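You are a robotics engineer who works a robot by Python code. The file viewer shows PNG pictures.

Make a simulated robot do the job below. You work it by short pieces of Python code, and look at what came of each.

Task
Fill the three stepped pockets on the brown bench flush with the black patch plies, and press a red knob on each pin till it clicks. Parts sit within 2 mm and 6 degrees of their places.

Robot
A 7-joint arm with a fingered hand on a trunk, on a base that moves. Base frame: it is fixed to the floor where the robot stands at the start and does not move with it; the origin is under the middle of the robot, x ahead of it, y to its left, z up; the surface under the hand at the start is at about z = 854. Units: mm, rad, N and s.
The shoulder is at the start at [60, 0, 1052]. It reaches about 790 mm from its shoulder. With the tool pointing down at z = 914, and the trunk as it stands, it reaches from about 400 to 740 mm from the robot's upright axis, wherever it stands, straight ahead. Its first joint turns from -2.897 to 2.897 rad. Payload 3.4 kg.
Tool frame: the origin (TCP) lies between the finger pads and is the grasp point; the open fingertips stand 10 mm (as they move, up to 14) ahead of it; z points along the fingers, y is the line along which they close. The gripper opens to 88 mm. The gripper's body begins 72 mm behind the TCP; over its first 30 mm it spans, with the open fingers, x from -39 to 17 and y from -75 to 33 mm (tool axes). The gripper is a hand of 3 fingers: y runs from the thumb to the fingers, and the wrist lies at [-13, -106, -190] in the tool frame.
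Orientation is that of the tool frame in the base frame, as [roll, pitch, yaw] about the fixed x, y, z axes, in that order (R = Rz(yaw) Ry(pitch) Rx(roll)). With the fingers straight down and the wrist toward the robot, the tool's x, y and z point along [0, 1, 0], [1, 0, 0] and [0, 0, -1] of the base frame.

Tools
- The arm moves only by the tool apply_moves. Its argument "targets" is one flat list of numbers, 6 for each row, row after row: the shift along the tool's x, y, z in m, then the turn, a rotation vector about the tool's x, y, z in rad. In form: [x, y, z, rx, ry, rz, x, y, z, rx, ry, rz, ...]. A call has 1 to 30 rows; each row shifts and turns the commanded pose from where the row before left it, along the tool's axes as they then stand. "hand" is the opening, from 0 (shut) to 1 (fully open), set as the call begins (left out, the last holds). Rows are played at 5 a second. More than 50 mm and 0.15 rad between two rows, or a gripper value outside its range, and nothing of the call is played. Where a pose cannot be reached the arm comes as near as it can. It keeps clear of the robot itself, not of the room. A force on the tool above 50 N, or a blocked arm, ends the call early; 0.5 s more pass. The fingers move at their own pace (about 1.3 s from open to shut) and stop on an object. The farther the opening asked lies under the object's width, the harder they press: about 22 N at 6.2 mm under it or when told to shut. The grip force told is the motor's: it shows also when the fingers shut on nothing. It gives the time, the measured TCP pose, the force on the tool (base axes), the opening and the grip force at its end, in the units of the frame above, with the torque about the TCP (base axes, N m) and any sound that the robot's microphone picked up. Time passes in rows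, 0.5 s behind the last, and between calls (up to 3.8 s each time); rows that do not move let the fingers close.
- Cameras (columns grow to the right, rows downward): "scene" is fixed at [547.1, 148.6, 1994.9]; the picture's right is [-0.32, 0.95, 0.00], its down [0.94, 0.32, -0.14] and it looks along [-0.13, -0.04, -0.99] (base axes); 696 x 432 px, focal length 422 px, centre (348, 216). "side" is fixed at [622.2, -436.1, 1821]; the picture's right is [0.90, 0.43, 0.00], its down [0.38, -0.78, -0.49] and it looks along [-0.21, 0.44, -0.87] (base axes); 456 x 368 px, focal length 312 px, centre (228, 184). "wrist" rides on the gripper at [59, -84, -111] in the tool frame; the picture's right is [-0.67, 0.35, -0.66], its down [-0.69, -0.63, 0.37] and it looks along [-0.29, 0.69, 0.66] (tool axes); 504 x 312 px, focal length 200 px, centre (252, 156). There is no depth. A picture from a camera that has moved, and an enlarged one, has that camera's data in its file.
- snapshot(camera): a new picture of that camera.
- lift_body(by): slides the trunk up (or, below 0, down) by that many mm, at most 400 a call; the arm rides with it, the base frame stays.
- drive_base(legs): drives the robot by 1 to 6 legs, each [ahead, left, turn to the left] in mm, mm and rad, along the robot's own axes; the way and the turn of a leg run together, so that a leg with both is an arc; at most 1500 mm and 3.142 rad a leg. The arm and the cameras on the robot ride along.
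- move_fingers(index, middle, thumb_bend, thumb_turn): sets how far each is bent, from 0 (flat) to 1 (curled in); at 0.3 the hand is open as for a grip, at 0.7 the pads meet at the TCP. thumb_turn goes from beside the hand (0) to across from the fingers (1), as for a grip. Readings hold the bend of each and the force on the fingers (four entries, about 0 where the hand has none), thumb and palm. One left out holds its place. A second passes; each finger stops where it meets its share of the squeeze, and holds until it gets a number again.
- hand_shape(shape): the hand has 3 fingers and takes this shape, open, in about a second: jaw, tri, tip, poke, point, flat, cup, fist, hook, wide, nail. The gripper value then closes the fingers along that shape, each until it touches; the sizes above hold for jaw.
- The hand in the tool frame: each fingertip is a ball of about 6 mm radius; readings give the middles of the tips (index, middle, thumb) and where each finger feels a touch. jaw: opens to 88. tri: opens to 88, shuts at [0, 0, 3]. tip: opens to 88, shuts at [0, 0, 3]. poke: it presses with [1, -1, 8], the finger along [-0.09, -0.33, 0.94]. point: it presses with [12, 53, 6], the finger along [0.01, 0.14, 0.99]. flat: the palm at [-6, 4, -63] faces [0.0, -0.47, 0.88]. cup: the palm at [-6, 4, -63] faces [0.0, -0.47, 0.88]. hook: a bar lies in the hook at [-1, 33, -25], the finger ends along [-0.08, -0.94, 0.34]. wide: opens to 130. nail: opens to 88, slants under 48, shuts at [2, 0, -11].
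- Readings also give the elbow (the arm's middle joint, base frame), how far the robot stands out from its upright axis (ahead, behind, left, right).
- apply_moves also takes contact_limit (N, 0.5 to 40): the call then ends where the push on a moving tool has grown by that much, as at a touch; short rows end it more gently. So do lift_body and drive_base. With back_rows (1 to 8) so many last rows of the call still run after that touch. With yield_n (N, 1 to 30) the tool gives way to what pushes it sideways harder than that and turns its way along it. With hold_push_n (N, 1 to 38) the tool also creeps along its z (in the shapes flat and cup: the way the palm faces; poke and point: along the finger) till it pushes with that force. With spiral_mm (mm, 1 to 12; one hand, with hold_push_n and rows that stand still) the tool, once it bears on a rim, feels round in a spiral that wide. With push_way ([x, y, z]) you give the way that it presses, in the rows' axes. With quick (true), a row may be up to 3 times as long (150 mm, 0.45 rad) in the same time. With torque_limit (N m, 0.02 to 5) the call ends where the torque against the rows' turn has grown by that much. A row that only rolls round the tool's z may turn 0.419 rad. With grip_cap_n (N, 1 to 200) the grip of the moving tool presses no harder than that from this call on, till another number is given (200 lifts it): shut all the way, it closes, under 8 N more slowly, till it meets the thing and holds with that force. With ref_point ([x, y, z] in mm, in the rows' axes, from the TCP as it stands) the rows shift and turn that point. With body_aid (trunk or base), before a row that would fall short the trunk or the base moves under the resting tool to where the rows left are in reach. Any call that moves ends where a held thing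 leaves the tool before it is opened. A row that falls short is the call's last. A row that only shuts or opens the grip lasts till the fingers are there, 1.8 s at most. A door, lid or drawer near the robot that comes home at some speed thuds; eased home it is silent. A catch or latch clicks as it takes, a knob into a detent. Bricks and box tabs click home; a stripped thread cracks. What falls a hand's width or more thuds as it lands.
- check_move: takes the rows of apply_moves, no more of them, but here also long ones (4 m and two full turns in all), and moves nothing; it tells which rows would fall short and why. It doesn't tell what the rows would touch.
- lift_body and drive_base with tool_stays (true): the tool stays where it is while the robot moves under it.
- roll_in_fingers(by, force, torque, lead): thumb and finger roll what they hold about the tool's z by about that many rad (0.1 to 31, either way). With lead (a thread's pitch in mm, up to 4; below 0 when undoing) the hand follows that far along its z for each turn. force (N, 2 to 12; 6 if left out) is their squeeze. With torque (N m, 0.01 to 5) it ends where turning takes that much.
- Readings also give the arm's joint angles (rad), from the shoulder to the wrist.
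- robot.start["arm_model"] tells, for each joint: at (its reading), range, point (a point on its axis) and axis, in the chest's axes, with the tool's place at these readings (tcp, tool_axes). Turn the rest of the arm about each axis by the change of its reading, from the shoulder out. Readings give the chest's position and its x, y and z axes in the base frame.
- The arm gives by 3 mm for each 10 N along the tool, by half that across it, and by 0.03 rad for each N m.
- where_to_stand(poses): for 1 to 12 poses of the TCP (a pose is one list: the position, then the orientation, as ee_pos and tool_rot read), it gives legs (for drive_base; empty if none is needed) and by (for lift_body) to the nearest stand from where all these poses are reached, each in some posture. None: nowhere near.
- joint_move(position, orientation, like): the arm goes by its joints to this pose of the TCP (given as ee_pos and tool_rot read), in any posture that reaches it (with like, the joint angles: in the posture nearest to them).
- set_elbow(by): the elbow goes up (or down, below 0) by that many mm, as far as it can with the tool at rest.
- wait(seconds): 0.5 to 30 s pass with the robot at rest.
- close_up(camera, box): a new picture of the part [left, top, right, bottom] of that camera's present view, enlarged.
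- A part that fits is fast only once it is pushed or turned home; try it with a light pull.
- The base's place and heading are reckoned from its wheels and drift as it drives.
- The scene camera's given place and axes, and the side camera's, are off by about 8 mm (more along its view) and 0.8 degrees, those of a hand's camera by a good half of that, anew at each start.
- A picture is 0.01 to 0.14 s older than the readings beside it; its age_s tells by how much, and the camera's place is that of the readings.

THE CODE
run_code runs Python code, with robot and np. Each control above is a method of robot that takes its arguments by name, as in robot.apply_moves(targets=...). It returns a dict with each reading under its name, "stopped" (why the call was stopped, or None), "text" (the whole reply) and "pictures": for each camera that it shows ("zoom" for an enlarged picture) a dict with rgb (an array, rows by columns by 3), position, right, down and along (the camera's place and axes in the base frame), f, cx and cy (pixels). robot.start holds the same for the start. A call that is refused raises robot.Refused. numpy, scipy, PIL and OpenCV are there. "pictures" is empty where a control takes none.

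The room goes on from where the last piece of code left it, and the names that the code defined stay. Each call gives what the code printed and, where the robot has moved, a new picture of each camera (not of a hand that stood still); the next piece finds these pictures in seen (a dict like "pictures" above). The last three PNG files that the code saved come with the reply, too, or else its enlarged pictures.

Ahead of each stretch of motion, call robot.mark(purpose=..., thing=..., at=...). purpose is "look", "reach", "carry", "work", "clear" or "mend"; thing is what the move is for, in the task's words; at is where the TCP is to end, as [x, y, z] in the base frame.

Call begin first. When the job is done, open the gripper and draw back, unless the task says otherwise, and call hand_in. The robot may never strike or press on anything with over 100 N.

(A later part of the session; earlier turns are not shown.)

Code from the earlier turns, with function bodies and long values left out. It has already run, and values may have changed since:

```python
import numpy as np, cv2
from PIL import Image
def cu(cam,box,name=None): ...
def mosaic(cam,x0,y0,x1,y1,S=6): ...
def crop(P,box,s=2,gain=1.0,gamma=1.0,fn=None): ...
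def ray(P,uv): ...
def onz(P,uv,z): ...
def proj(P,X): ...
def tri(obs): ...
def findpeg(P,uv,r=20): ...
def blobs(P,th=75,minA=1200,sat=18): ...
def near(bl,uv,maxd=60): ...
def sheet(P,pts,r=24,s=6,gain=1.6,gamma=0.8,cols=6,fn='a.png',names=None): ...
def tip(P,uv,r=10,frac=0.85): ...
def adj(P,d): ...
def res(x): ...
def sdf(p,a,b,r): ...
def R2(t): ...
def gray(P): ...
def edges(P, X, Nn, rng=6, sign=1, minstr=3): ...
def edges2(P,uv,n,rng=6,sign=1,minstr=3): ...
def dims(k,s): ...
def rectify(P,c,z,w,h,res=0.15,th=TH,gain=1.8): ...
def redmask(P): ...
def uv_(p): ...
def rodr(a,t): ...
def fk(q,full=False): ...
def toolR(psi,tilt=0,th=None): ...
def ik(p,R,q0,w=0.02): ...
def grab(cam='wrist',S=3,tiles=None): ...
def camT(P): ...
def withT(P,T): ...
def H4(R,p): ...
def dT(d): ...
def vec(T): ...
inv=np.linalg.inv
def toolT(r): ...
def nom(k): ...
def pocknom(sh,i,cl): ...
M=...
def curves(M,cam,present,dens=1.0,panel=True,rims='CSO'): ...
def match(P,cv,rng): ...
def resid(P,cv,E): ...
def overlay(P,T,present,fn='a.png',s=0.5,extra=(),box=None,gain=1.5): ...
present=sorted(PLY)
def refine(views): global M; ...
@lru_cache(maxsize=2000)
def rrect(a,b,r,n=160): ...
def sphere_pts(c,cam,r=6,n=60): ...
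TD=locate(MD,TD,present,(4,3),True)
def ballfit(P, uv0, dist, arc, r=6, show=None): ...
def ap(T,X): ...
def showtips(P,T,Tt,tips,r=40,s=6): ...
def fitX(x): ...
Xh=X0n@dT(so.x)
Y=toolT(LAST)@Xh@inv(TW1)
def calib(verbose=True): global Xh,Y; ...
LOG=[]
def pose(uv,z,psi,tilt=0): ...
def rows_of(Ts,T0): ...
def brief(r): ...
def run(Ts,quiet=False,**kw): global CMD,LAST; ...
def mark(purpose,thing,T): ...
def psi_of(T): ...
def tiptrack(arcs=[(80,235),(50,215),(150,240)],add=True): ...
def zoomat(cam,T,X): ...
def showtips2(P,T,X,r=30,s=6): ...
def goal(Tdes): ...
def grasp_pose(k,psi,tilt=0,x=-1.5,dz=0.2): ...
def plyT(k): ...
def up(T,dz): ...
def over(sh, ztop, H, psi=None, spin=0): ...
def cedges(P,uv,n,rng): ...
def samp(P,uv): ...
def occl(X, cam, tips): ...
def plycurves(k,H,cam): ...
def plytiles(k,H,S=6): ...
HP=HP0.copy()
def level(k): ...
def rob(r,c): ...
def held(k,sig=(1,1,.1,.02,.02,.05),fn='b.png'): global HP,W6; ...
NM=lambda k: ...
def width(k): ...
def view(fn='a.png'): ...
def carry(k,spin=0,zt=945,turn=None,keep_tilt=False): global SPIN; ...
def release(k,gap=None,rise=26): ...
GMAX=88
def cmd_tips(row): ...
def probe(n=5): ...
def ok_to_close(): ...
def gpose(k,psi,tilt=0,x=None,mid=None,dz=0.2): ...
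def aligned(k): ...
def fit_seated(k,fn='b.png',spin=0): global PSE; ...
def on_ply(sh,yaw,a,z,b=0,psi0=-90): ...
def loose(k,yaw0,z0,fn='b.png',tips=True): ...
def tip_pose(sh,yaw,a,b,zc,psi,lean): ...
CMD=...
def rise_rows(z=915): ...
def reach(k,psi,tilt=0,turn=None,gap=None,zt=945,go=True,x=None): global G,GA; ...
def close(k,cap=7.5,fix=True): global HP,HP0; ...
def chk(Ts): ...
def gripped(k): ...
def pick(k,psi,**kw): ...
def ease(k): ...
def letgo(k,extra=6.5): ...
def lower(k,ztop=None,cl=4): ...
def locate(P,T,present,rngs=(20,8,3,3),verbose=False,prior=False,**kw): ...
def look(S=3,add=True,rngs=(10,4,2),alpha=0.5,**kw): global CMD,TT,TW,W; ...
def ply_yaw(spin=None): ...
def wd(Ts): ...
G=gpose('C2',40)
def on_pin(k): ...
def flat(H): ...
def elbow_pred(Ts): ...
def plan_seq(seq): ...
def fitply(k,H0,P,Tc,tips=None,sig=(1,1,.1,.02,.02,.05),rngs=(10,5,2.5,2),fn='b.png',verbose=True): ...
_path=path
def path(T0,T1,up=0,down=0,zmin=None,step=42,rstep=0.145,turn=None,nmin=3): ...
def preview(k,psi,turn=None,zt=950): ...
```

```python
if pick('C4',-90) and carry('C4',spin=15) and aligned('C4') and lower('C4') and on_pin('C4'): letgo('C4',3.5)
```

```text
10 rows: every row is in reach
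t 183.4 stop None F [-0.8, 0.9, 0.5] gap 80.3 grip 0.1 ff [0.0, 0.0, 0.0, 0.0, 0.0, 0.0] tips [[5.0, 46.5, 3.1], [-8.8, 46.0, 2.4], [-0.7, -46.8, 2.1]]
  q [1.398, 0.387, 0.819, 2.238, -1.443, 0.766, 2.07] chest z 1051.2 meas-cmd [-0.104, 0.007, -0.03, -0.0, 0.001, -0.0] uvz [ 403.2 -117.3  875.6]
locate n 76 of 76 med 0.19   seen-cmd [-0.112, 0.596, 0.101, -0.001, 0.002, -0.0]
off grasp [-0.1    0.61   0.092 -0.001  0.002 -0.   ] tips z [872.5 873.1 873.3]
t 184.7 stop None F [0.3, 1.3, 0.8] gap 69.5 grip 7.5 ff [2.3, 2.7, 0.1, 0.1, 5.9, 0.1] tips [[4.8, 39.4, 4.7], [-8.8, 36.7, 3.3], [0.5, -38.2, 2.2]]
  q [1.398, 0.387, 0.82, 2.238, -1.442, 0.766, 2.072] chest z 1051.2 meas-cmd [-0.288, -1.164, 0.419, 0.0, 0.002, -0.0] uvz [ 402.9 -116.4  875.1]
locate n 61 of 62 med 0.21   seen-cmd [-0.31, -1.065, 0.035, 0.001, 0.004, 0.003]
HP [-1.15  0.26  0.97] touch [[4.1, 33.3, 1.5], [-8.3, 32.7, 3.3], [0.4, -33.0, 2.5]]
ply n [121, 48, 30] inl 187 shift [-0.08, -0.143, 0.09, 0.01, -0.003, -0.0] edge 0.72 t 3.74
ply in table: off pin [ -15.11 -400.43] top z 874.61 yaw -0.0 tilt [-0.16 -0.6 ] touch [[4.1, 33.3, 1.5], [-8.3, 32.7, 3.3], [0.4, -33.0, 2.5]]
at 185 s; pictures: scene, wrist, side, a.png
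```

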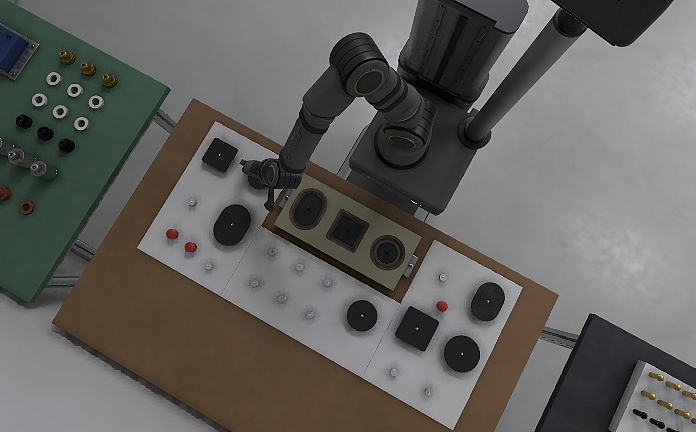

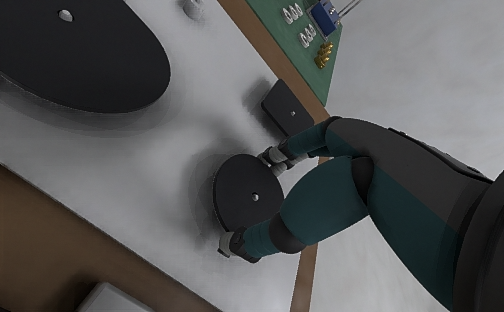

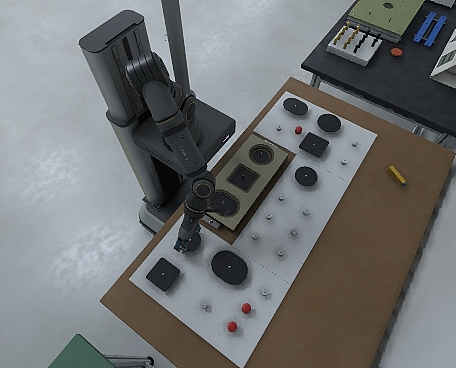

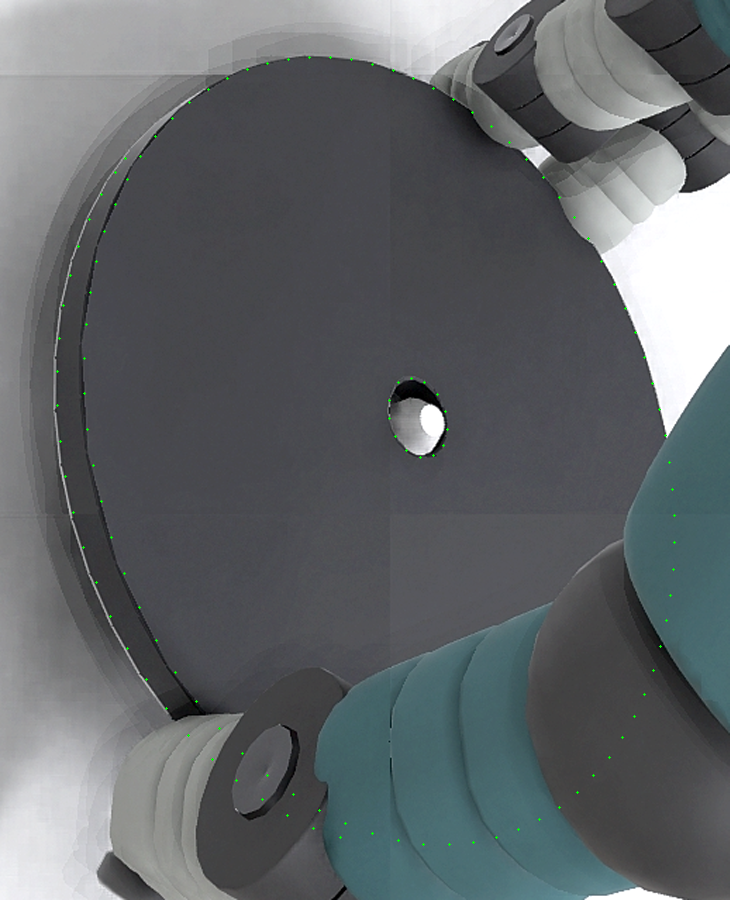

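```python
r=robot.wait(seconds=0.6); LAST=r; brief(r); print(r.get('touch'),r['bend'])
look(3,add=False,alpha=0); held('C4',sig=(1,1,.4,.02,.02,.05),fn='a.png')
tp=np.array(LAST['fingertips']); P=grab('wrist',6,{(3,2),(3,3),(2,2),(2,3)}); overlay(P,Xh,[],'b.png',3,[sphere_pts(t,Xh[:3,3]) for t in tp],[1480,760,1860,1080])
Image.fromarray(zoomat('side',TD,TT[:3,3])['rgb']).resize((912,736)).save('c.png')
```

```text
t 185.3 stop None F [-0.1, 1.1, 0.4] gap 68.6 grip 7.6 ff [2.3, 3.0, 0.0, 0.1, 6.5, 0.0] tips [[4.8, 39.4, 4.7], [-10.3, 36.3, 3.1], [-0.3, -37.5, 3.8]]
  q [1.398, 0.387, 0.82, 2.238, -1.443, 0.766, 2.072] chest z 1051.2 meas-cmd [-0.174, -1.081, 0.419, 0.0, 0.002, -0.0] uvz [ 403.1 -116.5  875.1]
[[4.0, 33.0, 1.0], [-8.6, 33.1, 3.3], [0.0, -34.9, 2.8]] [0.37, 0.42, 0.41, 0.99]
locate n 59 of 60 med 0.16   seen-cmd [-0.181, -0.685, 0.137, 0.001, 0.004, 0.002]
ply n [122, 50, 32] inl 194 shift [-0.206, 0.183, 0.084, 0.006, 0.003, -0.0] edge 0.8 t 3.74
ply in table: off pin [ -15.19 -400.63] top z 874.59 yaw 0.05 tilt [-0.04 -0.95] touch [[4.0, 33.0, 1.0], [-8.6, 33.1, 3.3], [0.0, -34.9, 2.8]]
at 185 s; pictures: scene, wrist, side, a.png, b.png, c.png
```

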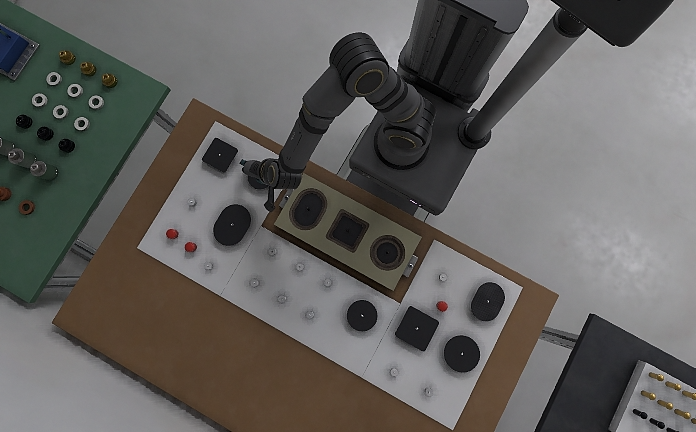

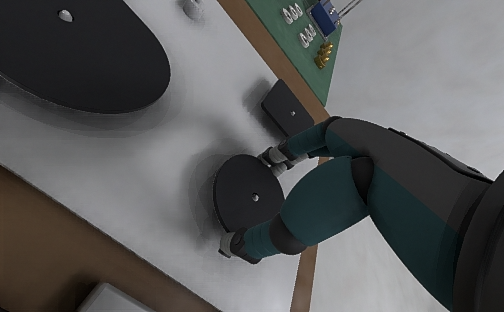

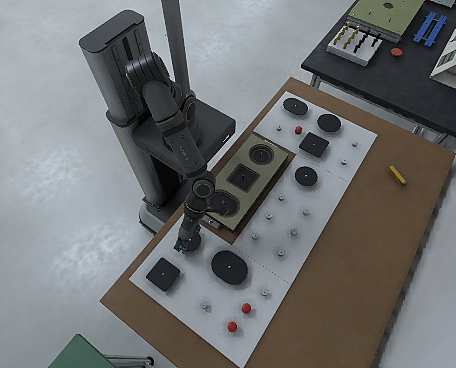

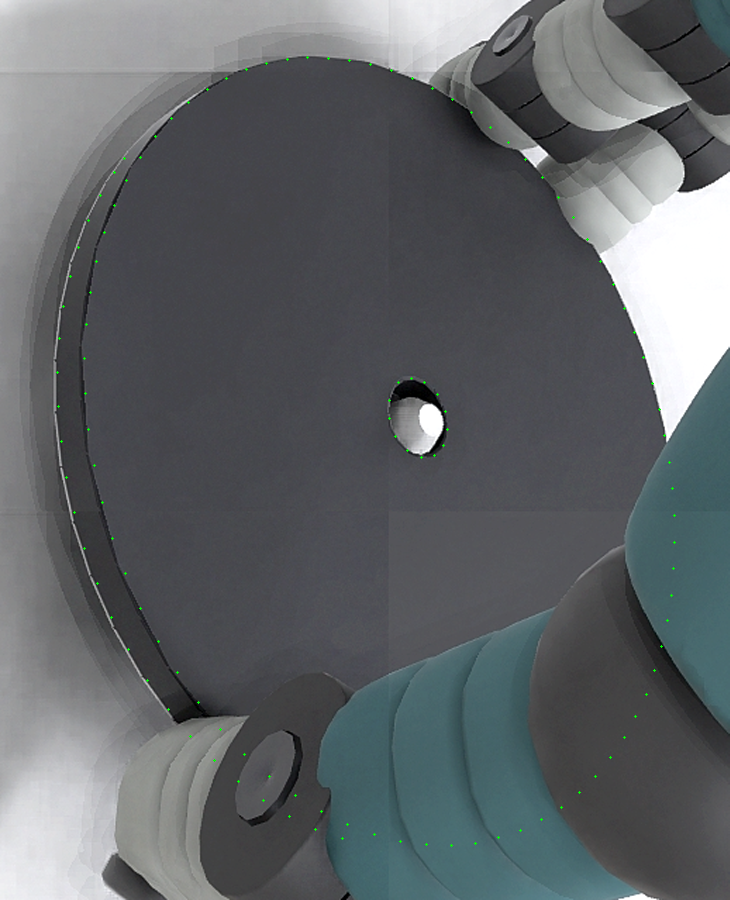

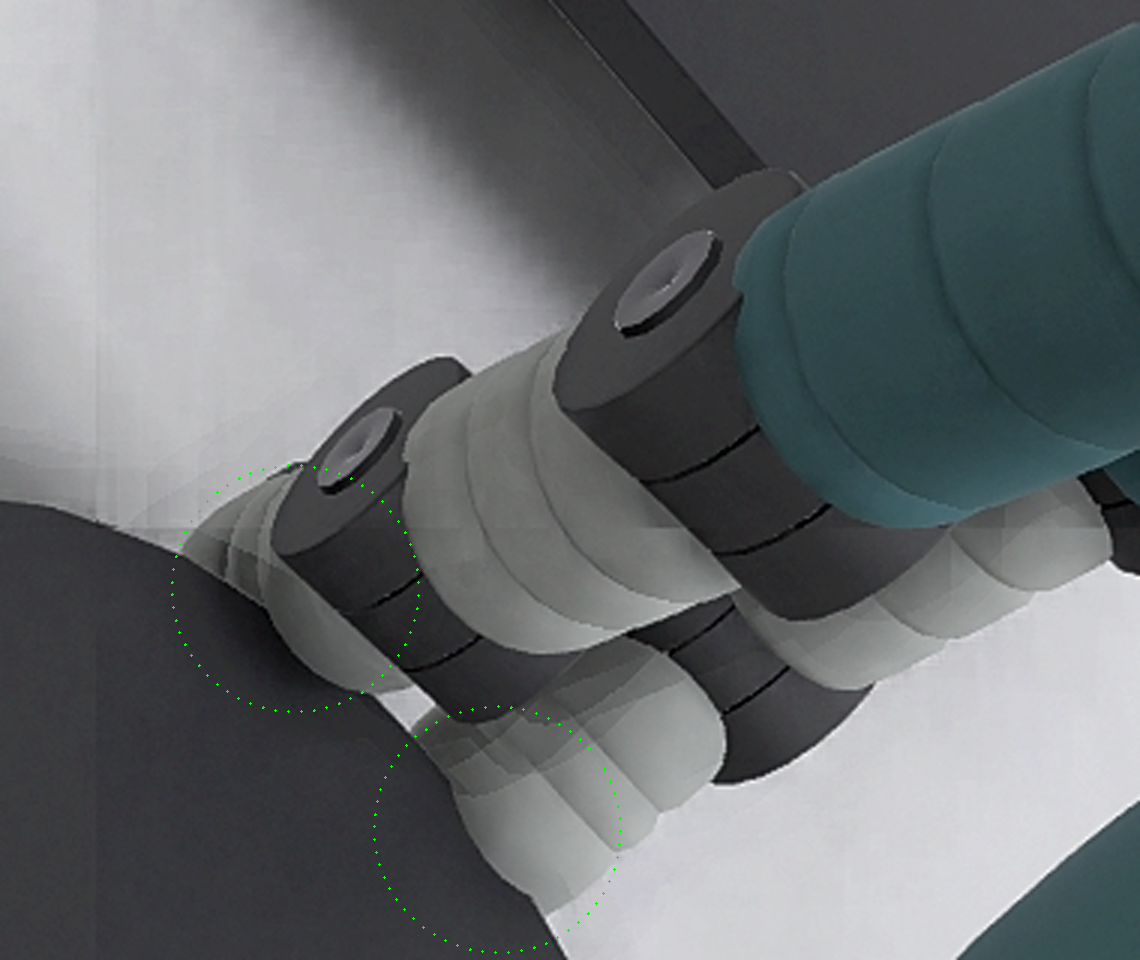

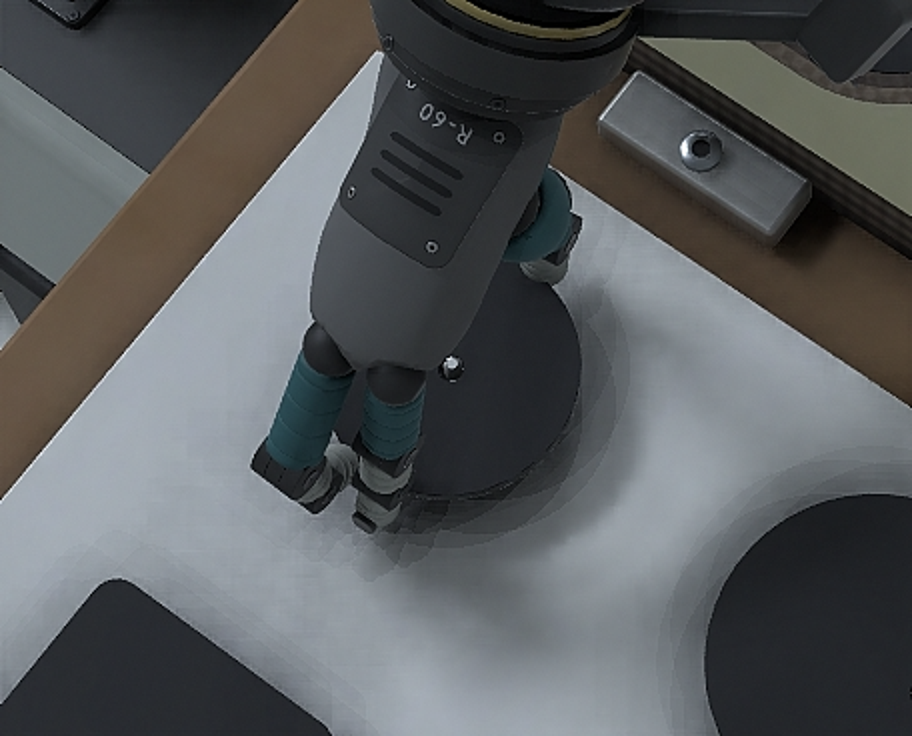

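```python
present.remove('C4')
mark('carry',NM('C4'),Y@over('C',911.5,flat(HP),spin=np.radians(15)))
run([up(CMD,4)]); print(LAST.get('touch'))
look(3,add=False,alpha=0); held('C4',sig=(1,1,.6,.04,.04,.05),fn='a.png')
```

```text
t 185.8 stop None F [0.0, 1.9, -1.5] gap 68.3 grip 7.5 ff [1.9, 2.9, 0.0, 0.1, 6.7, 0.0] tips [[4.8, 39.4, 4.7], [-10.3, 36.3, 3.1], [-0.3, -37.5, 3.8]]
  q [1.401, 0.379, 0.824, 2.236, -1.428, 0.764, 2.058] chest z 1051.2 meas-cmd [-1.026, -1.352, 2.619, 0.002, 0.002, -0.0] uvz [ 402.2 -116.2  876.9]
[[3.7, 33.2, 1.5], [-9.0, 32.9, 3.4], [0.6, -33.9, 2.6]]
locate n 49 of 49 med 0.13   seen-cmd [-0.198, -0.043, 1.851, 0.002, 0.004, -0.0]
ply n [126, 50, 37] inl 201 shift [-0.112, 0.175, -0.23, 0.002, 0.021, -0.0] edge 0.78 t 3.72
ply in table: off pin [ -15.32 -401.1 ] top z 876.65 yaw 0.2 tilt [ 1.18 -1.12] touch [[3.7, 33.2, 1.5], [-9.0, 32.9, 3.4], [0.6, -33.9, 2.6]]
at 186 s; pictures: scene, wrist, side, a.png
```

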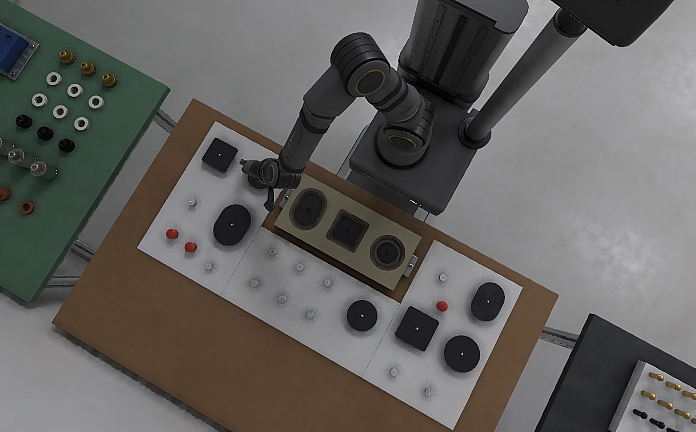

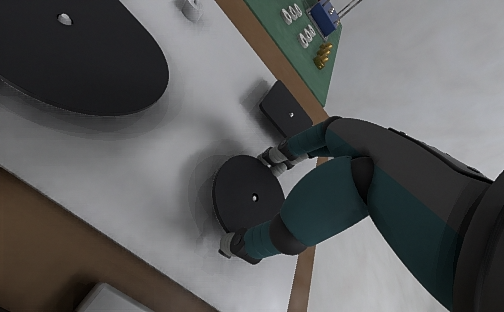

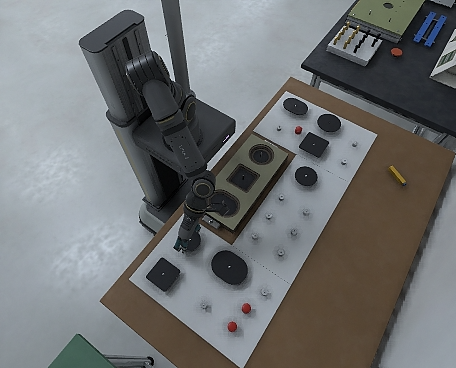

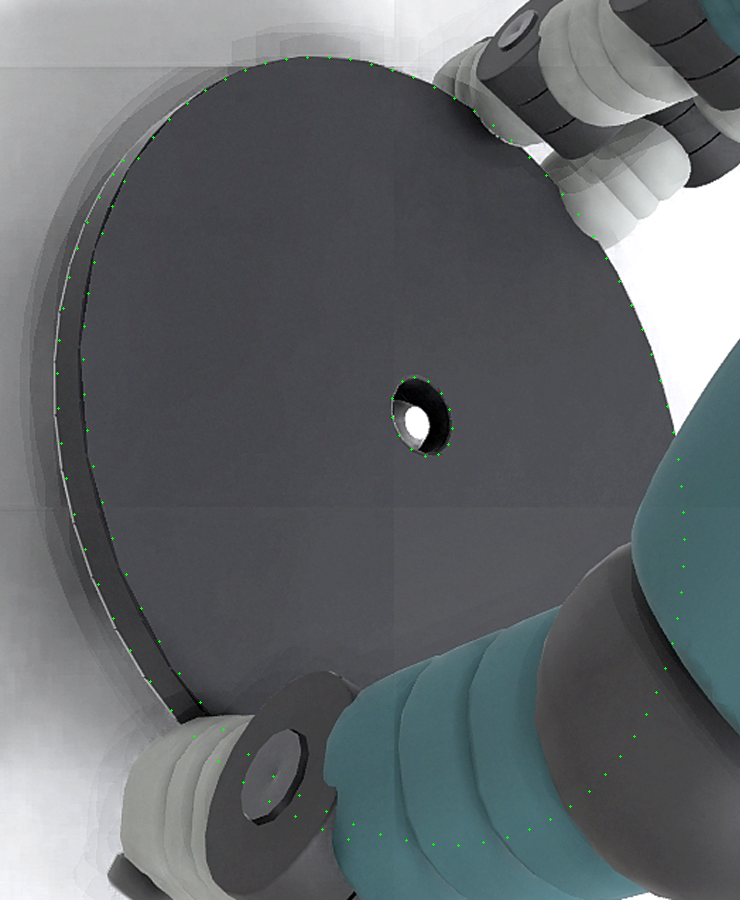

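```python
run([up(CMD,4),up(CMD,10)]); print(LAST.get('touch'))
look(3,add=False,alpha=0.3); held('C4',sig=(1,1,.6,.04,.04,.05),fn='a.png')
def carry(k,spin=0,zt=945,turn=None,keep_tilt=False,lifted=False):
    global SPIN
    SPIN=np.radians(spin)
    if k in present: present.remove(k)
    T1=Y@over(k[0],911.5,HP if keep_tilt else flat(HP),spin=SPIN)
    Ts=[] if lifted else [up(CMD,5),up(CMD,14)]; Ts+=path(Ts[-1] if Ts else CMD,T1,up=zt-889,down=zt-912,turn=turn)
    c=chk(Ts)
    if 'every row is in reach' not in c['text']: print(np.array([(inv(Y)@T)[:3,3] for T in Ts]).round()); return False
    mark('carry',NM(k),T1); run(Ts)
    look(3); held(k,sig=(1,1,.4,.03,.03,.05))
    return not LAST['stopped']
if np.degrees(np.linalg.norm((TT@HP)[:2,2]))<3: carry('C4',spin=15,lifted=True)
```

```text
t 186.7 stop None F [0.3, -0.2, 0.0] gap 68.2 grip 7.2 ff [2.4, 3.7, 0.1, 0.0, 5.9, 0.1] tips [[4.8, 39.4, 4.7], [-10.3, 36.3, 3.1], [-0.3, -37.5, 3.8]]
  q [1.419, 0.337, 0.843, 2.234, -1.368, 0.756, 2.005] chest z 1051.2 meas-cmd [0.889, -0.138, 2.12, 0.0, 0.002, -0.0] uvz [ 404.1 -117.5  887.4]
[[4.5, 34.4, 2.2], [-9.0, 32.8, 3.0], [0.1, -32.5, 2.6]]
locate n 52 of 53 med 0.22   seen-cmd [-0.087, 0.148, 1.19, -0.0, 0.004, -0.001]
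ply n [124, 54, 35] inl 204 shift [-0.02, -0.391, 0.079, 0.002, 0.001, -0.0] edge 0.71 t 3.78
ply in table: off pin [ -15.24 -401.68] top z 887.38 yaw 0.21 tilt [ 1.2 -1.1] touch [[4.5, 34.4, 2.2], [-9.0, 32.8, 3.0], [0.1, -32.5, 2.6]]
13 rows: every row is in reach
t 190.6 stop None F [-0.6, -0.2, -0.6] gap 69.0 grip 7.6 ff [1.0, 4.3, 0.0, 0.0, 5.3, 0.0] tips [[3.7, 39.8, 5.1], [-8.7, 38.0, 3.6], [-1.7, -37.1, 3.0]]
  q [1.246, -0.504, 1.852, 2.213, -0.147, 1.005, 1.977] chest z 1052.1 meas-cmd [-1.104, 0.226, -1.006, 0.001, -0.001, 0.001] uvz [417.2 283.8 913.4]
locate n 456 of 466 med 0.1   seen-cmd [-0.745, -0.44, -0.489, 0.002, -0.001, 0.001]
ply n [121, 59, 34] inl 200 shift [0.245, -0.801, 0.234, -0.009, -0.086, -0.0] edge 0.93 t 4.18
ply in table: off pin [-0.37 -0.46] top z 912.17 yaw 14.88 tilt [-3.07 -1.62] touch [[2.2, 35.1, 0.9], [-8.1, 33.9, 2.8], [-1.5, -33.8, 2.9]]
at 191 s; pictures: scene, wrist, side, a.png, b.png
```

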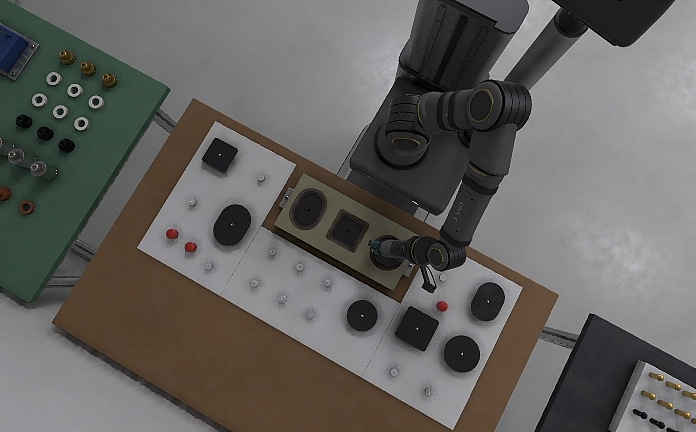

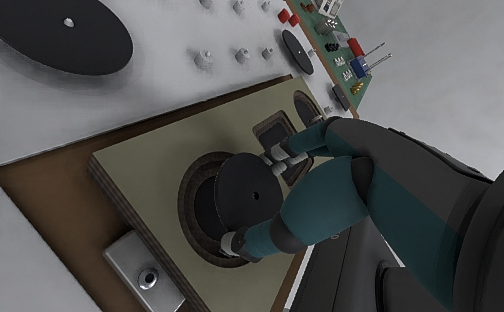

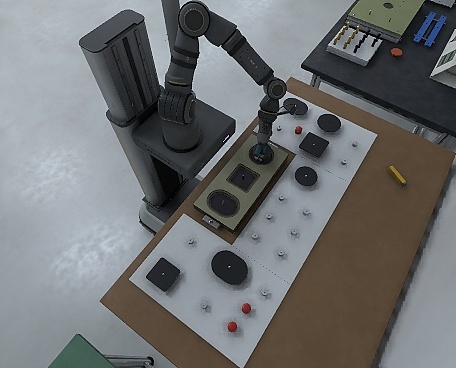

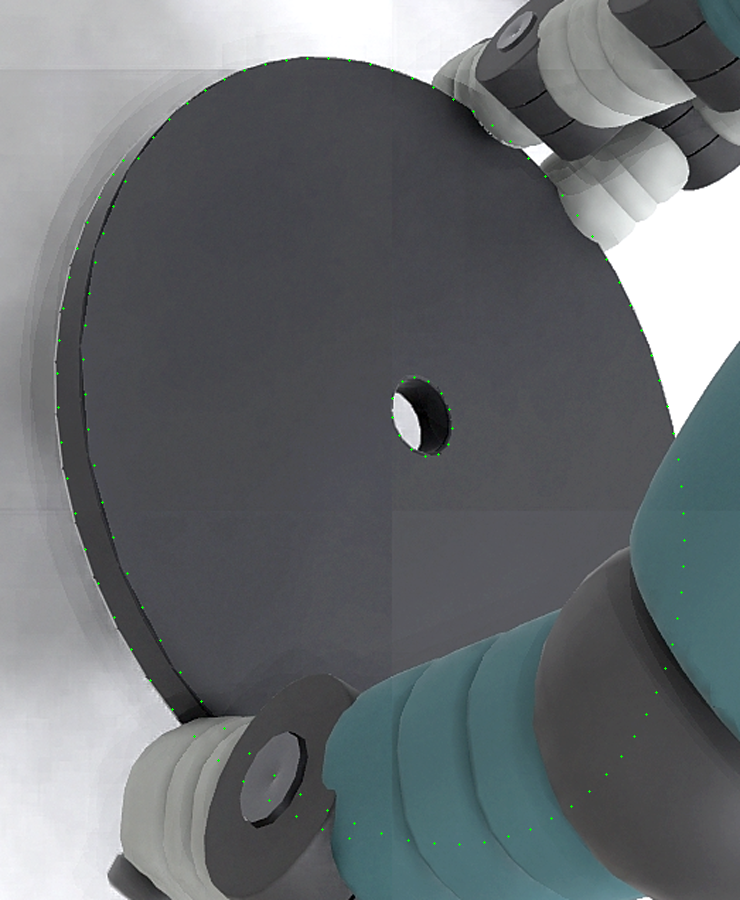

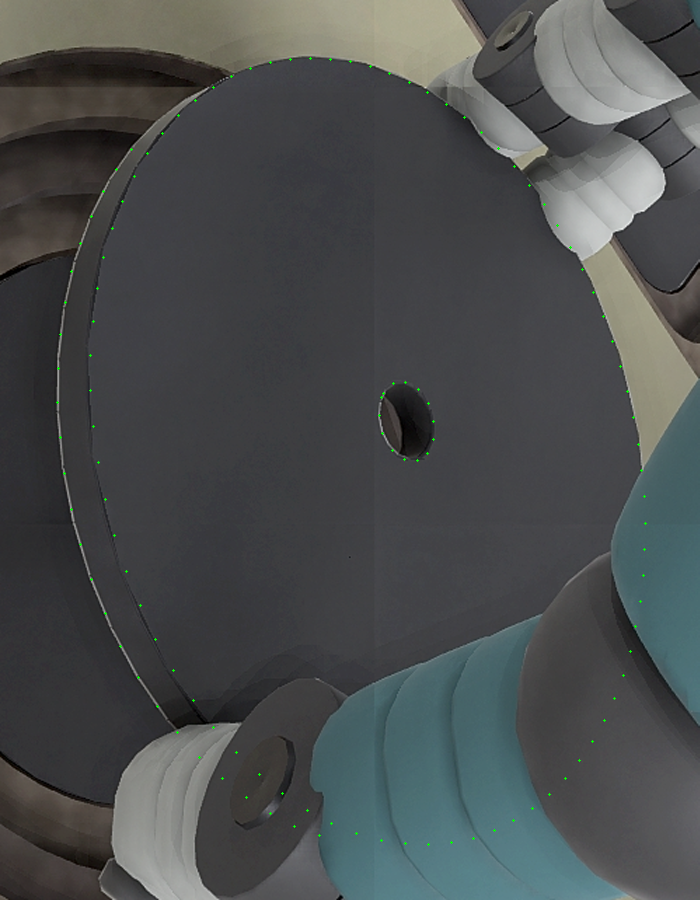

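```python
def on_pin(k):
    T=TT@HP; return np.linalg.norm(T[:2,3]-M['c']['P'+k[0]])<1.3 and np.degrees(np.linalg.norm(T[:2,2]))<5.5 and T[2,3]<level(k)+17
if lower('C4') and on_pin('C4'): letgo('C4',6)
```

```text
t 192.1 stop None F [0.5, 0.2, -0.4] gap 67.6 grip 6.9 ff [1.0, 4.1, 0.0, 0.0, 5.2, 0.0] tips [[3.7, 39.8, 5.1], [-8.7, 38.0, 3.6], [0.4, -36.9, 2.6]]
  q [1.314, -0.565, 1.93, 2.22, -0.094, 0.944, 1.97] chest z 1052.1 meas-cmd [-1.083, -0.21, -0.318, -0.001, -0.001, 0.002] uvz [416.7 285.  892.1]
locate n 468 of 471 med 0.11   seen-cmd [-0.109, 0.026, 0.007, 0.001, -0.001, 0.002]
ply n [130, 57, 27] inl 186 shift [0.316, 0.056, 0.315, -0.002, 0.007, -0.0] edge 0.6 t 4.2
ply in table: off pin [0.21 0.08] top z 891.38 yaw 14.88 tilt [-2.7  -1.37] touch [[4.5, 35.3, 1.2], [-7.4, 33.4, 3.0], [-0.6, -32.5, 3.4]]
tips z above ply level [10.2 11.7 12.8]
t 193.4 stop None F [0.3, -2.1, 0.3] gap 75.8 grip 0.1 ff [0.0, 0.2, 0.0, 0.0, 1.9, 0.0] tips [[5.5, 39.6, 5.3], [-8.9, 42.9, 3.9], [-0.1, -40.3, 2.7]]
  q [1.314, -0.565, 1.929, 2.22, -0.094, 0.944, 1.97] chest z 1052.2 meas-cmd [-0.259, 0.577, -0.619, 0.001, -0.001, 0.003] uvz [417.7 284.4 892.4]
locate n 465 of 471 med 0.12   seen-cmd [-0.087, 0.669, -0.125, 0.001, -0.001, 0.002]
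at 193 s; pictures: scene, wrist, side, b.png, c.png
```

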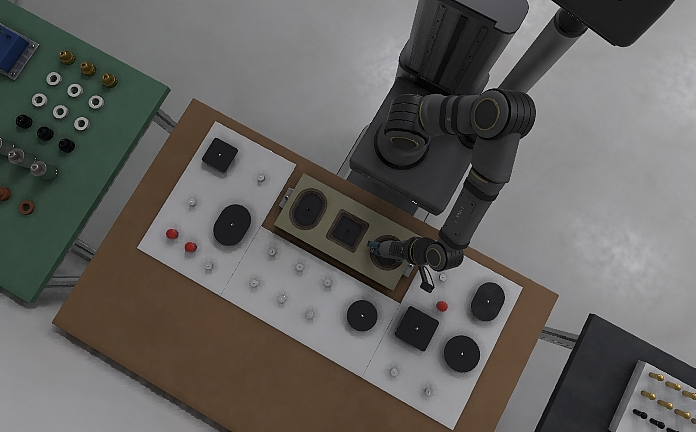

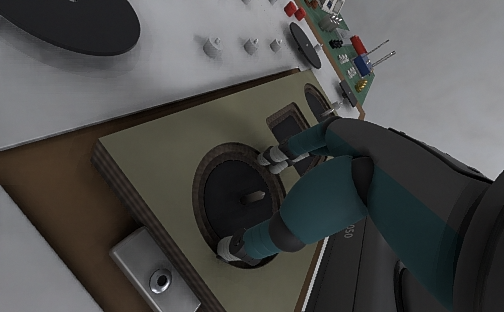

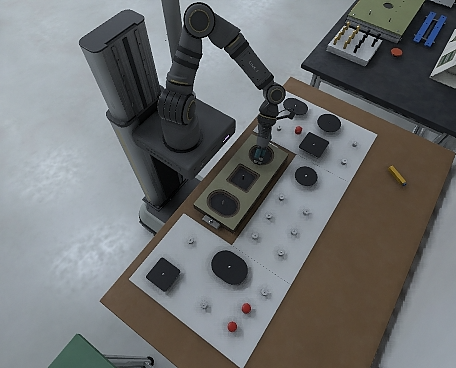

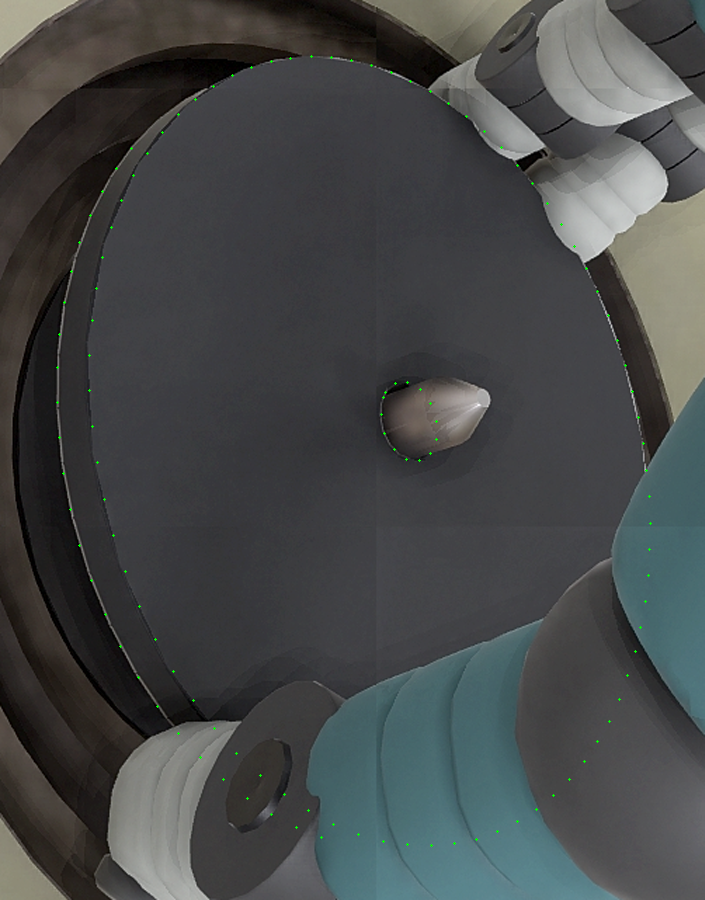

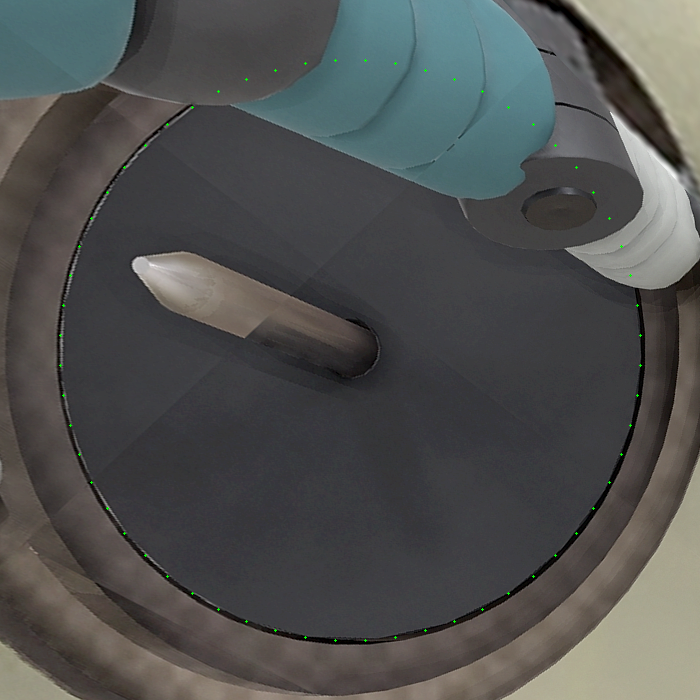

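```python
rows=[]
for t,c,r in LOG:
    if r['shape']=='jaw': rows.append((r['bend'][0],r['fingertips'][0][1],r['fingertips'][0][2],r['finger forces'][0],r['bend'][1],r['fingertips'][1][1],r['fingertips'][1][2],r['bend'][2],r['fingertips'][2][1],r['fingertips'][2][2],r['finger_gap']))
for x in sorted(set(rows)):
    if x[0]<0.47: print(x)
print(LAST['bend'],LAST['elbow'])
```

```text
(0.32, 46.5, 3.1, 0.0, 0.34, 46.0, 2.4, 0.33, -46.8, 2.1, 80.3)
(0.35, 43.6, 3.0, 0.1, 0.35, 44.2, 2.9, 0.36, -44.6, 1.9, 77.2)
(0.36, 39.4, 4.7, 2.3, 0.42, 36.7, 3.3, 0.41, -38.2, 2.2, 69.5)
(0.36, 39.6, 5.3, 0.0, 0.37, 42.9, 3.9, 0.37, -40.3, 2.7, 75.8)
(0.36, 43.5, 3.7, 0.0, 0.36, 43.0, 2.9, 0.36, -44.2, 2.6, 74.8)
(0.37, 39.4, 4.7, 1.9, 0.42, 36.3, 3.1, 0.41, -37.5, 3.8, 68.3)
(0.37, 39.4, 4.7, 2.4, 0.41, 36.3, 3.1, 0.41, -37.5, 3.8, 68.2)
(0.37, 39.8, 5.1, 1.0, 0.41, 38.0, 3.6, 0.41, -37.1, 3.0, 69.0)
(0.37, 39.8, 5.1, 1.0, 0.41, 38.0, 3.6, 0.42, -36.9, 2.6, 67.6)
(0.38, 41.0, 3.5, 0.0, 0.38, 40.5, 4.3, 0.38, -43.7, 3.1, 72.7)
(0.39, 39.0, 3.6, 0.9, 0.39, 39.8, 3.9, 0.37, -39.6, 3.3, 72.2)
(0.39, 39.6, 3.0, 0.0, 0.39, 40.2, 3.1, 0.4, -40.6, 2.2, 67.5)
(0.39, 39.6, 3.1, 0.1, 0.39, 39.6, 3.1, 0.38, -41.3, 2.9, 69.0)
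(0.4, 38.9, 3.2, 1.3, 0.39, 40.2, 3.1, 0.38, -39.3, 2.2, 68.4)
(0.41, 37.0, 3.8, 0.8, 0.42, 36.4, 3.4, 0.43, -36.9, 2.9, 61.3)
(0.41, 37.1, 3.4, 0.1, 0.41, 38.8, 2.7, 0.42, -38.8, 2.3, 63.3)
(0.42, 35.4, 2.1, 0.0, 0.42, 36.8, 2.2, 0.42, -37.2, 3.1, 61.4)
(0.42, 35.8, 3.6, 2.9, 0.42, 36.1, 2.3, 0.43, -35.7, 3.3, 61.6)
(0.42, 36.0, 2.5, 3.3, 0.42, 37.2, 3.7, 0.43, -35.7, 3.3, 60.9)
(0.42, 36.0, 2.5, 3.5, 0.42, 37.2, 3.7, 0.43, -35.7, 3.3, 60.9)
(0.43, 35.5, 4.4, 1.1, 0.43, 36.7, 2.7, 0.44, -36.9, 1.8, 58.9)
(0.43, 36.2, 3.9, 0.0, 0.43, 36.7, 2.7, 0.44, -36.9, 1.8, 59.7)
(0.44, 33.3, 3.3, 0.0, 0.45, 32.4, 2.8, 0.44, -34.9, 3.0, 56.7)
(0.44, 34.3, 3.2, 1.7, 0.44, 34.3, 3.7, 0.45, -37.4, 2.0, 57.2)
(0.44, 34.3, 3.2, 4.1, 0.45, 33.6, 2.8, 0.44, -36.0, 1.7, 57.2)
(0.44, 34.3, 4.0, 3.8, 0.44, 33.9, 3.1, 0.44, -36.0, 1.7, 57.1)
(0.44, 34.6, 2.9, 0.0, 0.43, 35.7, 4.3, 0.42, -36.5, 3.1, 60.6)
(0.44, 34.6, 2.9, 0.2, 0.44, 35.7, 4.3, 0.44, -34.3, 2.5, 57.0)
(0.45, 34.3, 3.2, 3.7, 0.44, 33.5, 4.2, 0.44, -36.0, 1.7, 57.2)
(0.46, 31.7, 2.9, 0.0, 0.46, 31.4, 3.0, 0.46, -33.4, 2.8, 53.2)
(0.46, 31.9, 3.5, 1.9, 0.45, 32.4, 2.8, 0.44, -34.9, 3.0, 55.4)
[0.36, 0.37, 0.37, 0.98] [185.0, 304.6, 1266.8]
at 193 s; pictures: none, as the robot has not moved
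```

```python
c=M['c']
plan_seq([('C5',c['C5'],875,-80),('PC',c['PC'],895,-80),('S5',c['S5'],875,-90),('PS',c['PS'],895,-90)])
print()
plan_seq([('C5',c['C5'],875,0),('PC',c['PC'],895,80),('O5',c['O5'],875,90),('PO',c['PO'],895,90),('S5',c['S5'],875,0),('PS',c['PS'],895,90),('S6',c['S6'],875,90),('PS',c['PS'],895,90),('C6',c['C6'],875,60),('PC',c['PC'],895,80),('mid',(520,60),945,0),('O6',c['O6'],875,-90),('PO',c['PO'],895,-90)])
```

```text
C5 elbow min/end 1172 1172 [ 2.04 -1.02  2.22  1.41  0.13  1.15  1.74] wd 323 480
PC elbow min/end 1186 1260 [ 1.33 -0.6   1.92  2.19 -0.04  1.    1.98] wd 325 481
S5 elbow min/end 1240 1240 [ 1.51  0.67  0.75  1.83 -1.48  0.75  1.72] wd 260 404
PS elbow min/end 1253 1289 [ 1.54 -0.4   1.83  2.37 -0.31  0.87  2.06] wd 271 404

C5 elbow min/end 1268 1268 [ 2.3  -0.49  2.57  2.01  0.25  0.1   0.16] wd 316 368
PC elbow min/end 1280 1308 [ 2.48 -0.11  2.49  2.4   1.04  0.84 -2.19] wd 266 366
O5 elbow min/end 1251 1251 [ 1.83 -0.6   2.57  1.85  1.37  0.72 -1.77] wd 280 401
PO elbow min/end 1228 1228 [ 2.86 -0.78  1.98  1.96  1.02  1.64 -2.92] wd 294 401
S5 elbow min/end 1079 1079 [ 2.86 -1.47  1.57  2.15  2.15  1.3  -1.93] wd 379 471
PS elbow min/end 1169 1169 [ 2.24 -1.1   1.62  2.23  1.4   1.87 -2.85] wd 314 468
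S6 elbow min/end 1125 1125 [ 1.94 -1.25  1.83  1.56  1.85  1.55 -1.95] wd 321 456
PS elbow min/end 1139 1171 [ 2.25 -1.09  1.63  2.23  1.39  1.86 -2.85] wd 316 456
C6 elbow min/end 1099 1099 [ 1.68 -1.36  1.75  1.43  1.94  1.12 -1.18] wd 317 476
PC elbow min/end 1113 1176 [ 1.72 -1.08  1.55  2.4   1.66  1.69 -2.39] wd 274 477
mid elbow min/end 1167 1167 [ 2.22 -1.13  1.42  2.24  1.79  1.3  -1.47] wd 273 324
O6 elbow min/end 1077 1077 [ 2.67 -1.47  1.62  1.63  1.17  0.93  0.51] wd 321 442
PO elbow min/end 1082 1082 [ 1.83 -1.47  1.48  2.43  1.12  0.98  0.54] wd 268 443
at 193 s; pictures: none, as the robot has not moved
```

```python
def chk_seq(seq):
    Ts=[up(CMD,45)]
    for nm,uv,z,psi in seq:
        Ts+=[Y@pose(uv,935,psi),Y@pose(uv,z,psi),Y@pose(uv,935,psi)]
    r=robot.check_move(targets=[float(v) for v in rows_of(Ts,CMD).ravel()]); print([s[0] for s in seq],r['text'].split('fingertips at')[0])
chk_seq([('C5',c['C5'],875,-80),('PC',c['PC'],895,-80),('O5',c['O5'],875,-90),('PO',c['PO'],895,-90),('S5',c['S5'],875,-90),('PS',c['PS'],895,-90),('S6',c['S6'],875,-90),('PS',c['PS'],895,-90)])
chk_seq([('C5',c['C5'],875,-80),('PC',c['PC'],895,-80),('C6',c['C6'],875,-30),('PC',c['PC'],895,-70),('K3',c['K3'],870,-70),('PC',c['PC'],895,-70),('O6',c['O6'],875,-90),('PO',c['PO'],895,-90)])
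plan_seq([('C5',c['C5'],875,-80),('PC',c['PC'],895,-80),('O5',c['O5'],875,-90),('PO',c['PO'],895,-90),('S5',c['S5'],875,-90),('PS',c['PS'],895,-90),('S6',c['S6'],875,-90),('PS',c['PS'],895,-90),('C6',c['C6'],875,-30),('PC',c['PC'],895,-70)])
```

```text
['C5', 'PC', 'O5', 'PO', 'S5', 'PS', 'S6', 'PS'] every row is in reach

['C5', 'PC', 'C6', 'PC', 'K3', 'PC', 'O6', 'PO'] every row is in reach

C5 elbow min/end 1172 1172 [ 2.04 -1.02  2.22  1.41  0.13  1.15  1.74] wd 323 480
PC elbow min/end 1186 1260 [ 1.33 -0.6   1.92  2.19 -0.04  1.    1.98] wd 325 481
O5 elbow min/end 1098 1098 [ 1.75 -1.31  2.29  0.67  0.42  1.88  2.43] wd 331 561
PO elbow min/end 1114 1287 [ 1.85 -0.43  1.7   2.43 -0.38  0.6   1.75] wd 268 560
S5 elbow min/end 1077 1077 [ 2.86 -1.47  1.62  1.98  1.61  0.75 -0.18] wd 274 404
PS elbow min/end 1082 1082 [ 1.43 -1.47  1.48  2.37  0.9   1.17  1.01] wd 271 404
S6 elbow min/end 1074 1074 [ 1.91 -1.47  1.74  0.87  0.78  1.74  1.9 ] wd 289 547
PS elbow min/end 1087 1143 [ 1.42 -1.22  1.54  2.37  0.69  1.02  1.18] wd 283 547
C6 elbow min/end 1081 1081 [ 1.68 -1.43  1.78  0.94  0.74  1.2   1.2 ] wd 286 541
PC elbow min/end 1094 1128 [ 1.11 -1.28  1.56  2.26  0.73  1.09  1.2 ] wd 307 542
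at 193 s; pictures: scene, wrist, side
```

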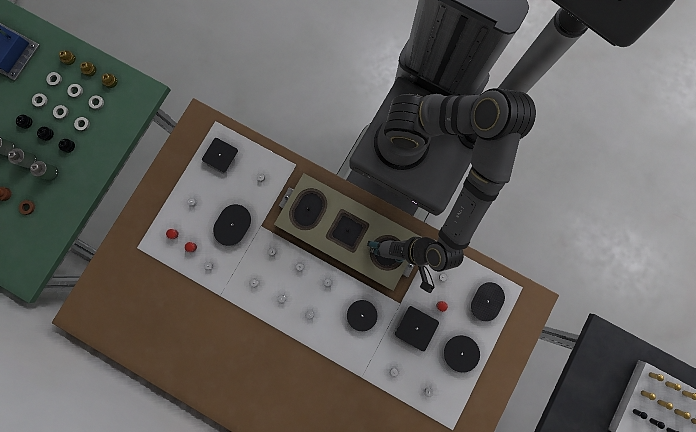

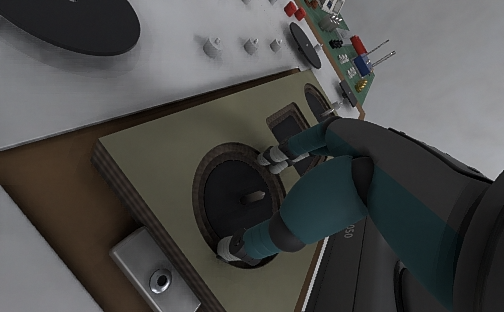

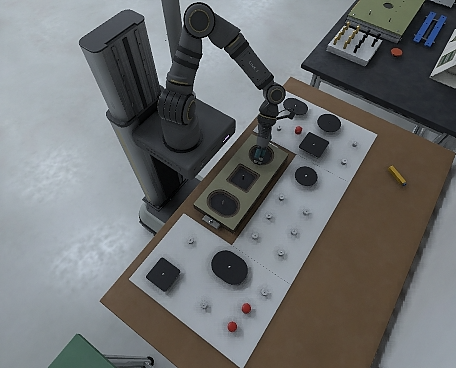

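```python
YOFF=-0.5; ZM=2.85; LEAN=0
def gpose(k,psi,tilt=0,x=None,mid=None,dz=0.2):
    R=toolR(psi,tilt,0)@rodr(np.array([1.,0,0]),np.radians(LEAN)); x=(-1.5 if k[0]=='C' else -1.0) if x is None else x
    return H4(R,np.r_[M['c'][k],M['zply']-2+dz]-R@np.array([x,YOFF,ZM]))
def reach(k,psi,tilt=0,turn=None,gap=None,zt=945,go=True,x=None,ymid=-0.4):
    global G,GA
    GA=(k,psi,tilt or LEAN); G=gpose(k,psi,tilt,x=x); T1=Y@G; Tc=T1@dT(np.r_[0,YOFF-ymid,0,0,0,0]); Th=up(Tc,24)
    Ts=rise_rows(); g=gap or min(GMAX,width(k)+13)
    if gap!=-1 and Ts and g>LAST['finger_gap']+1.5 and go:
        mark('clear','patch ply just laid',Ts[-1]); run(Ts,quiet=True); Ts=[]
    T0=Ts[-1] if Ts else CMD; z0=(inv(Y)@T0)[2,3]
    Ts+=path(T0,Th,up=max(zt+4-z0,5),down=zt-G[2,3]-24,turn=turn)+[up(Tc,13),up(Tc,6),up(Tc,2),T1]
    c=chk(Ts)
    if not go or 'every row is in reach' not in c['text']: print(np.array([(inv(Y)@T)[:3,3] for T in Ts]).round()); return False
    mark('reach',NM(k),T1)
    run(Ts,**({} if gap==-1 else dict(hand=g/GMAX)))
    look(3)
    print('off grasp',vec(inv(G)@TT).round(3),'tips z',ap(TT,LAST['fingertips'])[:,2].round(1))
    return not LAST['stopped']
def gripped(k):
    t=LAST.get('touch'); f=LAST['finger forces']; return t is not None and all(x is not None for x in t) and min(f[0],f[1])>1 and f[4]>4
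YOFF=2.0; ZM=3.0
print(pick('C5',-80,gap=88),LAST['bend'])
```

```text
12 rows: every row is in reach
t 197.2 stop None F [0.0, -0.5, 0.2] gap 81.8 grip 0.0 ff [0.2, 0.0, 0.1, 0.0, 0.0, 0.1] tips [[3.5, 48.2, 3.1], [-9.6, 48.7, 3.6], [0.0, -50.0, 0.7]]
  q [2.046, -1.021, 2.218, 1.393, 0.136, 1.157, 1.735] chest z 1052.4 meas-cmd [0.082, 0.208, 0.622, 0.0, -0.002, -0.001] uvz [593.2 305.6 875.1]
locate n 246 of 256 med 0.16   seen-cmd [1.028, 0.332, 0.313, 0.001, -0.001, 0.0]
off grasp [ 1.063e+00  3.580e-01  3.040e-01  1.000e-03 -1.000e-03  0.000e+00] tips z [872.3 871.8 874.8]
t 201.4 stop None F [0.3, -0.8, 0.8] gap 77.1 grip 7.5 ff [5.4, 1.4, 0.1, 0.1, 6.2, 0.1] tips [[4.8, 44.8, 4.2], [-10.0, 45.1, 3.1], [-0.5, -43.3, 1.7]]
  q [2.044, -1.021, 2.217, 1.395, 0.136, 1.157, 1.735] chest z 1052.4 meas-cmd [-0.336, 0.244, -0.035, 0.0, -0.002, -0.001] uvz [593.3 305.4 875.6]
locate n 240 of 243 med 0.17   seen-cmd [0.873, 0.045, -0.239, 0.0, -0.001, -0.0]
HP [-2.92  1.76  1.29] touch [[4.1, 40.4, 2.5], [-8.7, 39.5, 3.2], [-0.3, -39.2, 0.5]]
ply n [124, 53, 28] inl 162 shift [0.194, 0.432, 0.193, 0.038, 0.035, -0.0] edge 0.04 t 3.82
ply in table: off pin [175.3   20.48] top z 874.71 yaw 0.04 tilt [ 1.99 -2.16] touch [[4.1, 40.4, 2.5], [-8.7, 39.5, 3.2], [-0.3, -39.2, 0.5]]
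True [0.33, 0.35, 0.37, 0.98]
at 201 s; pictures: scene, wrist, side, a.png
```

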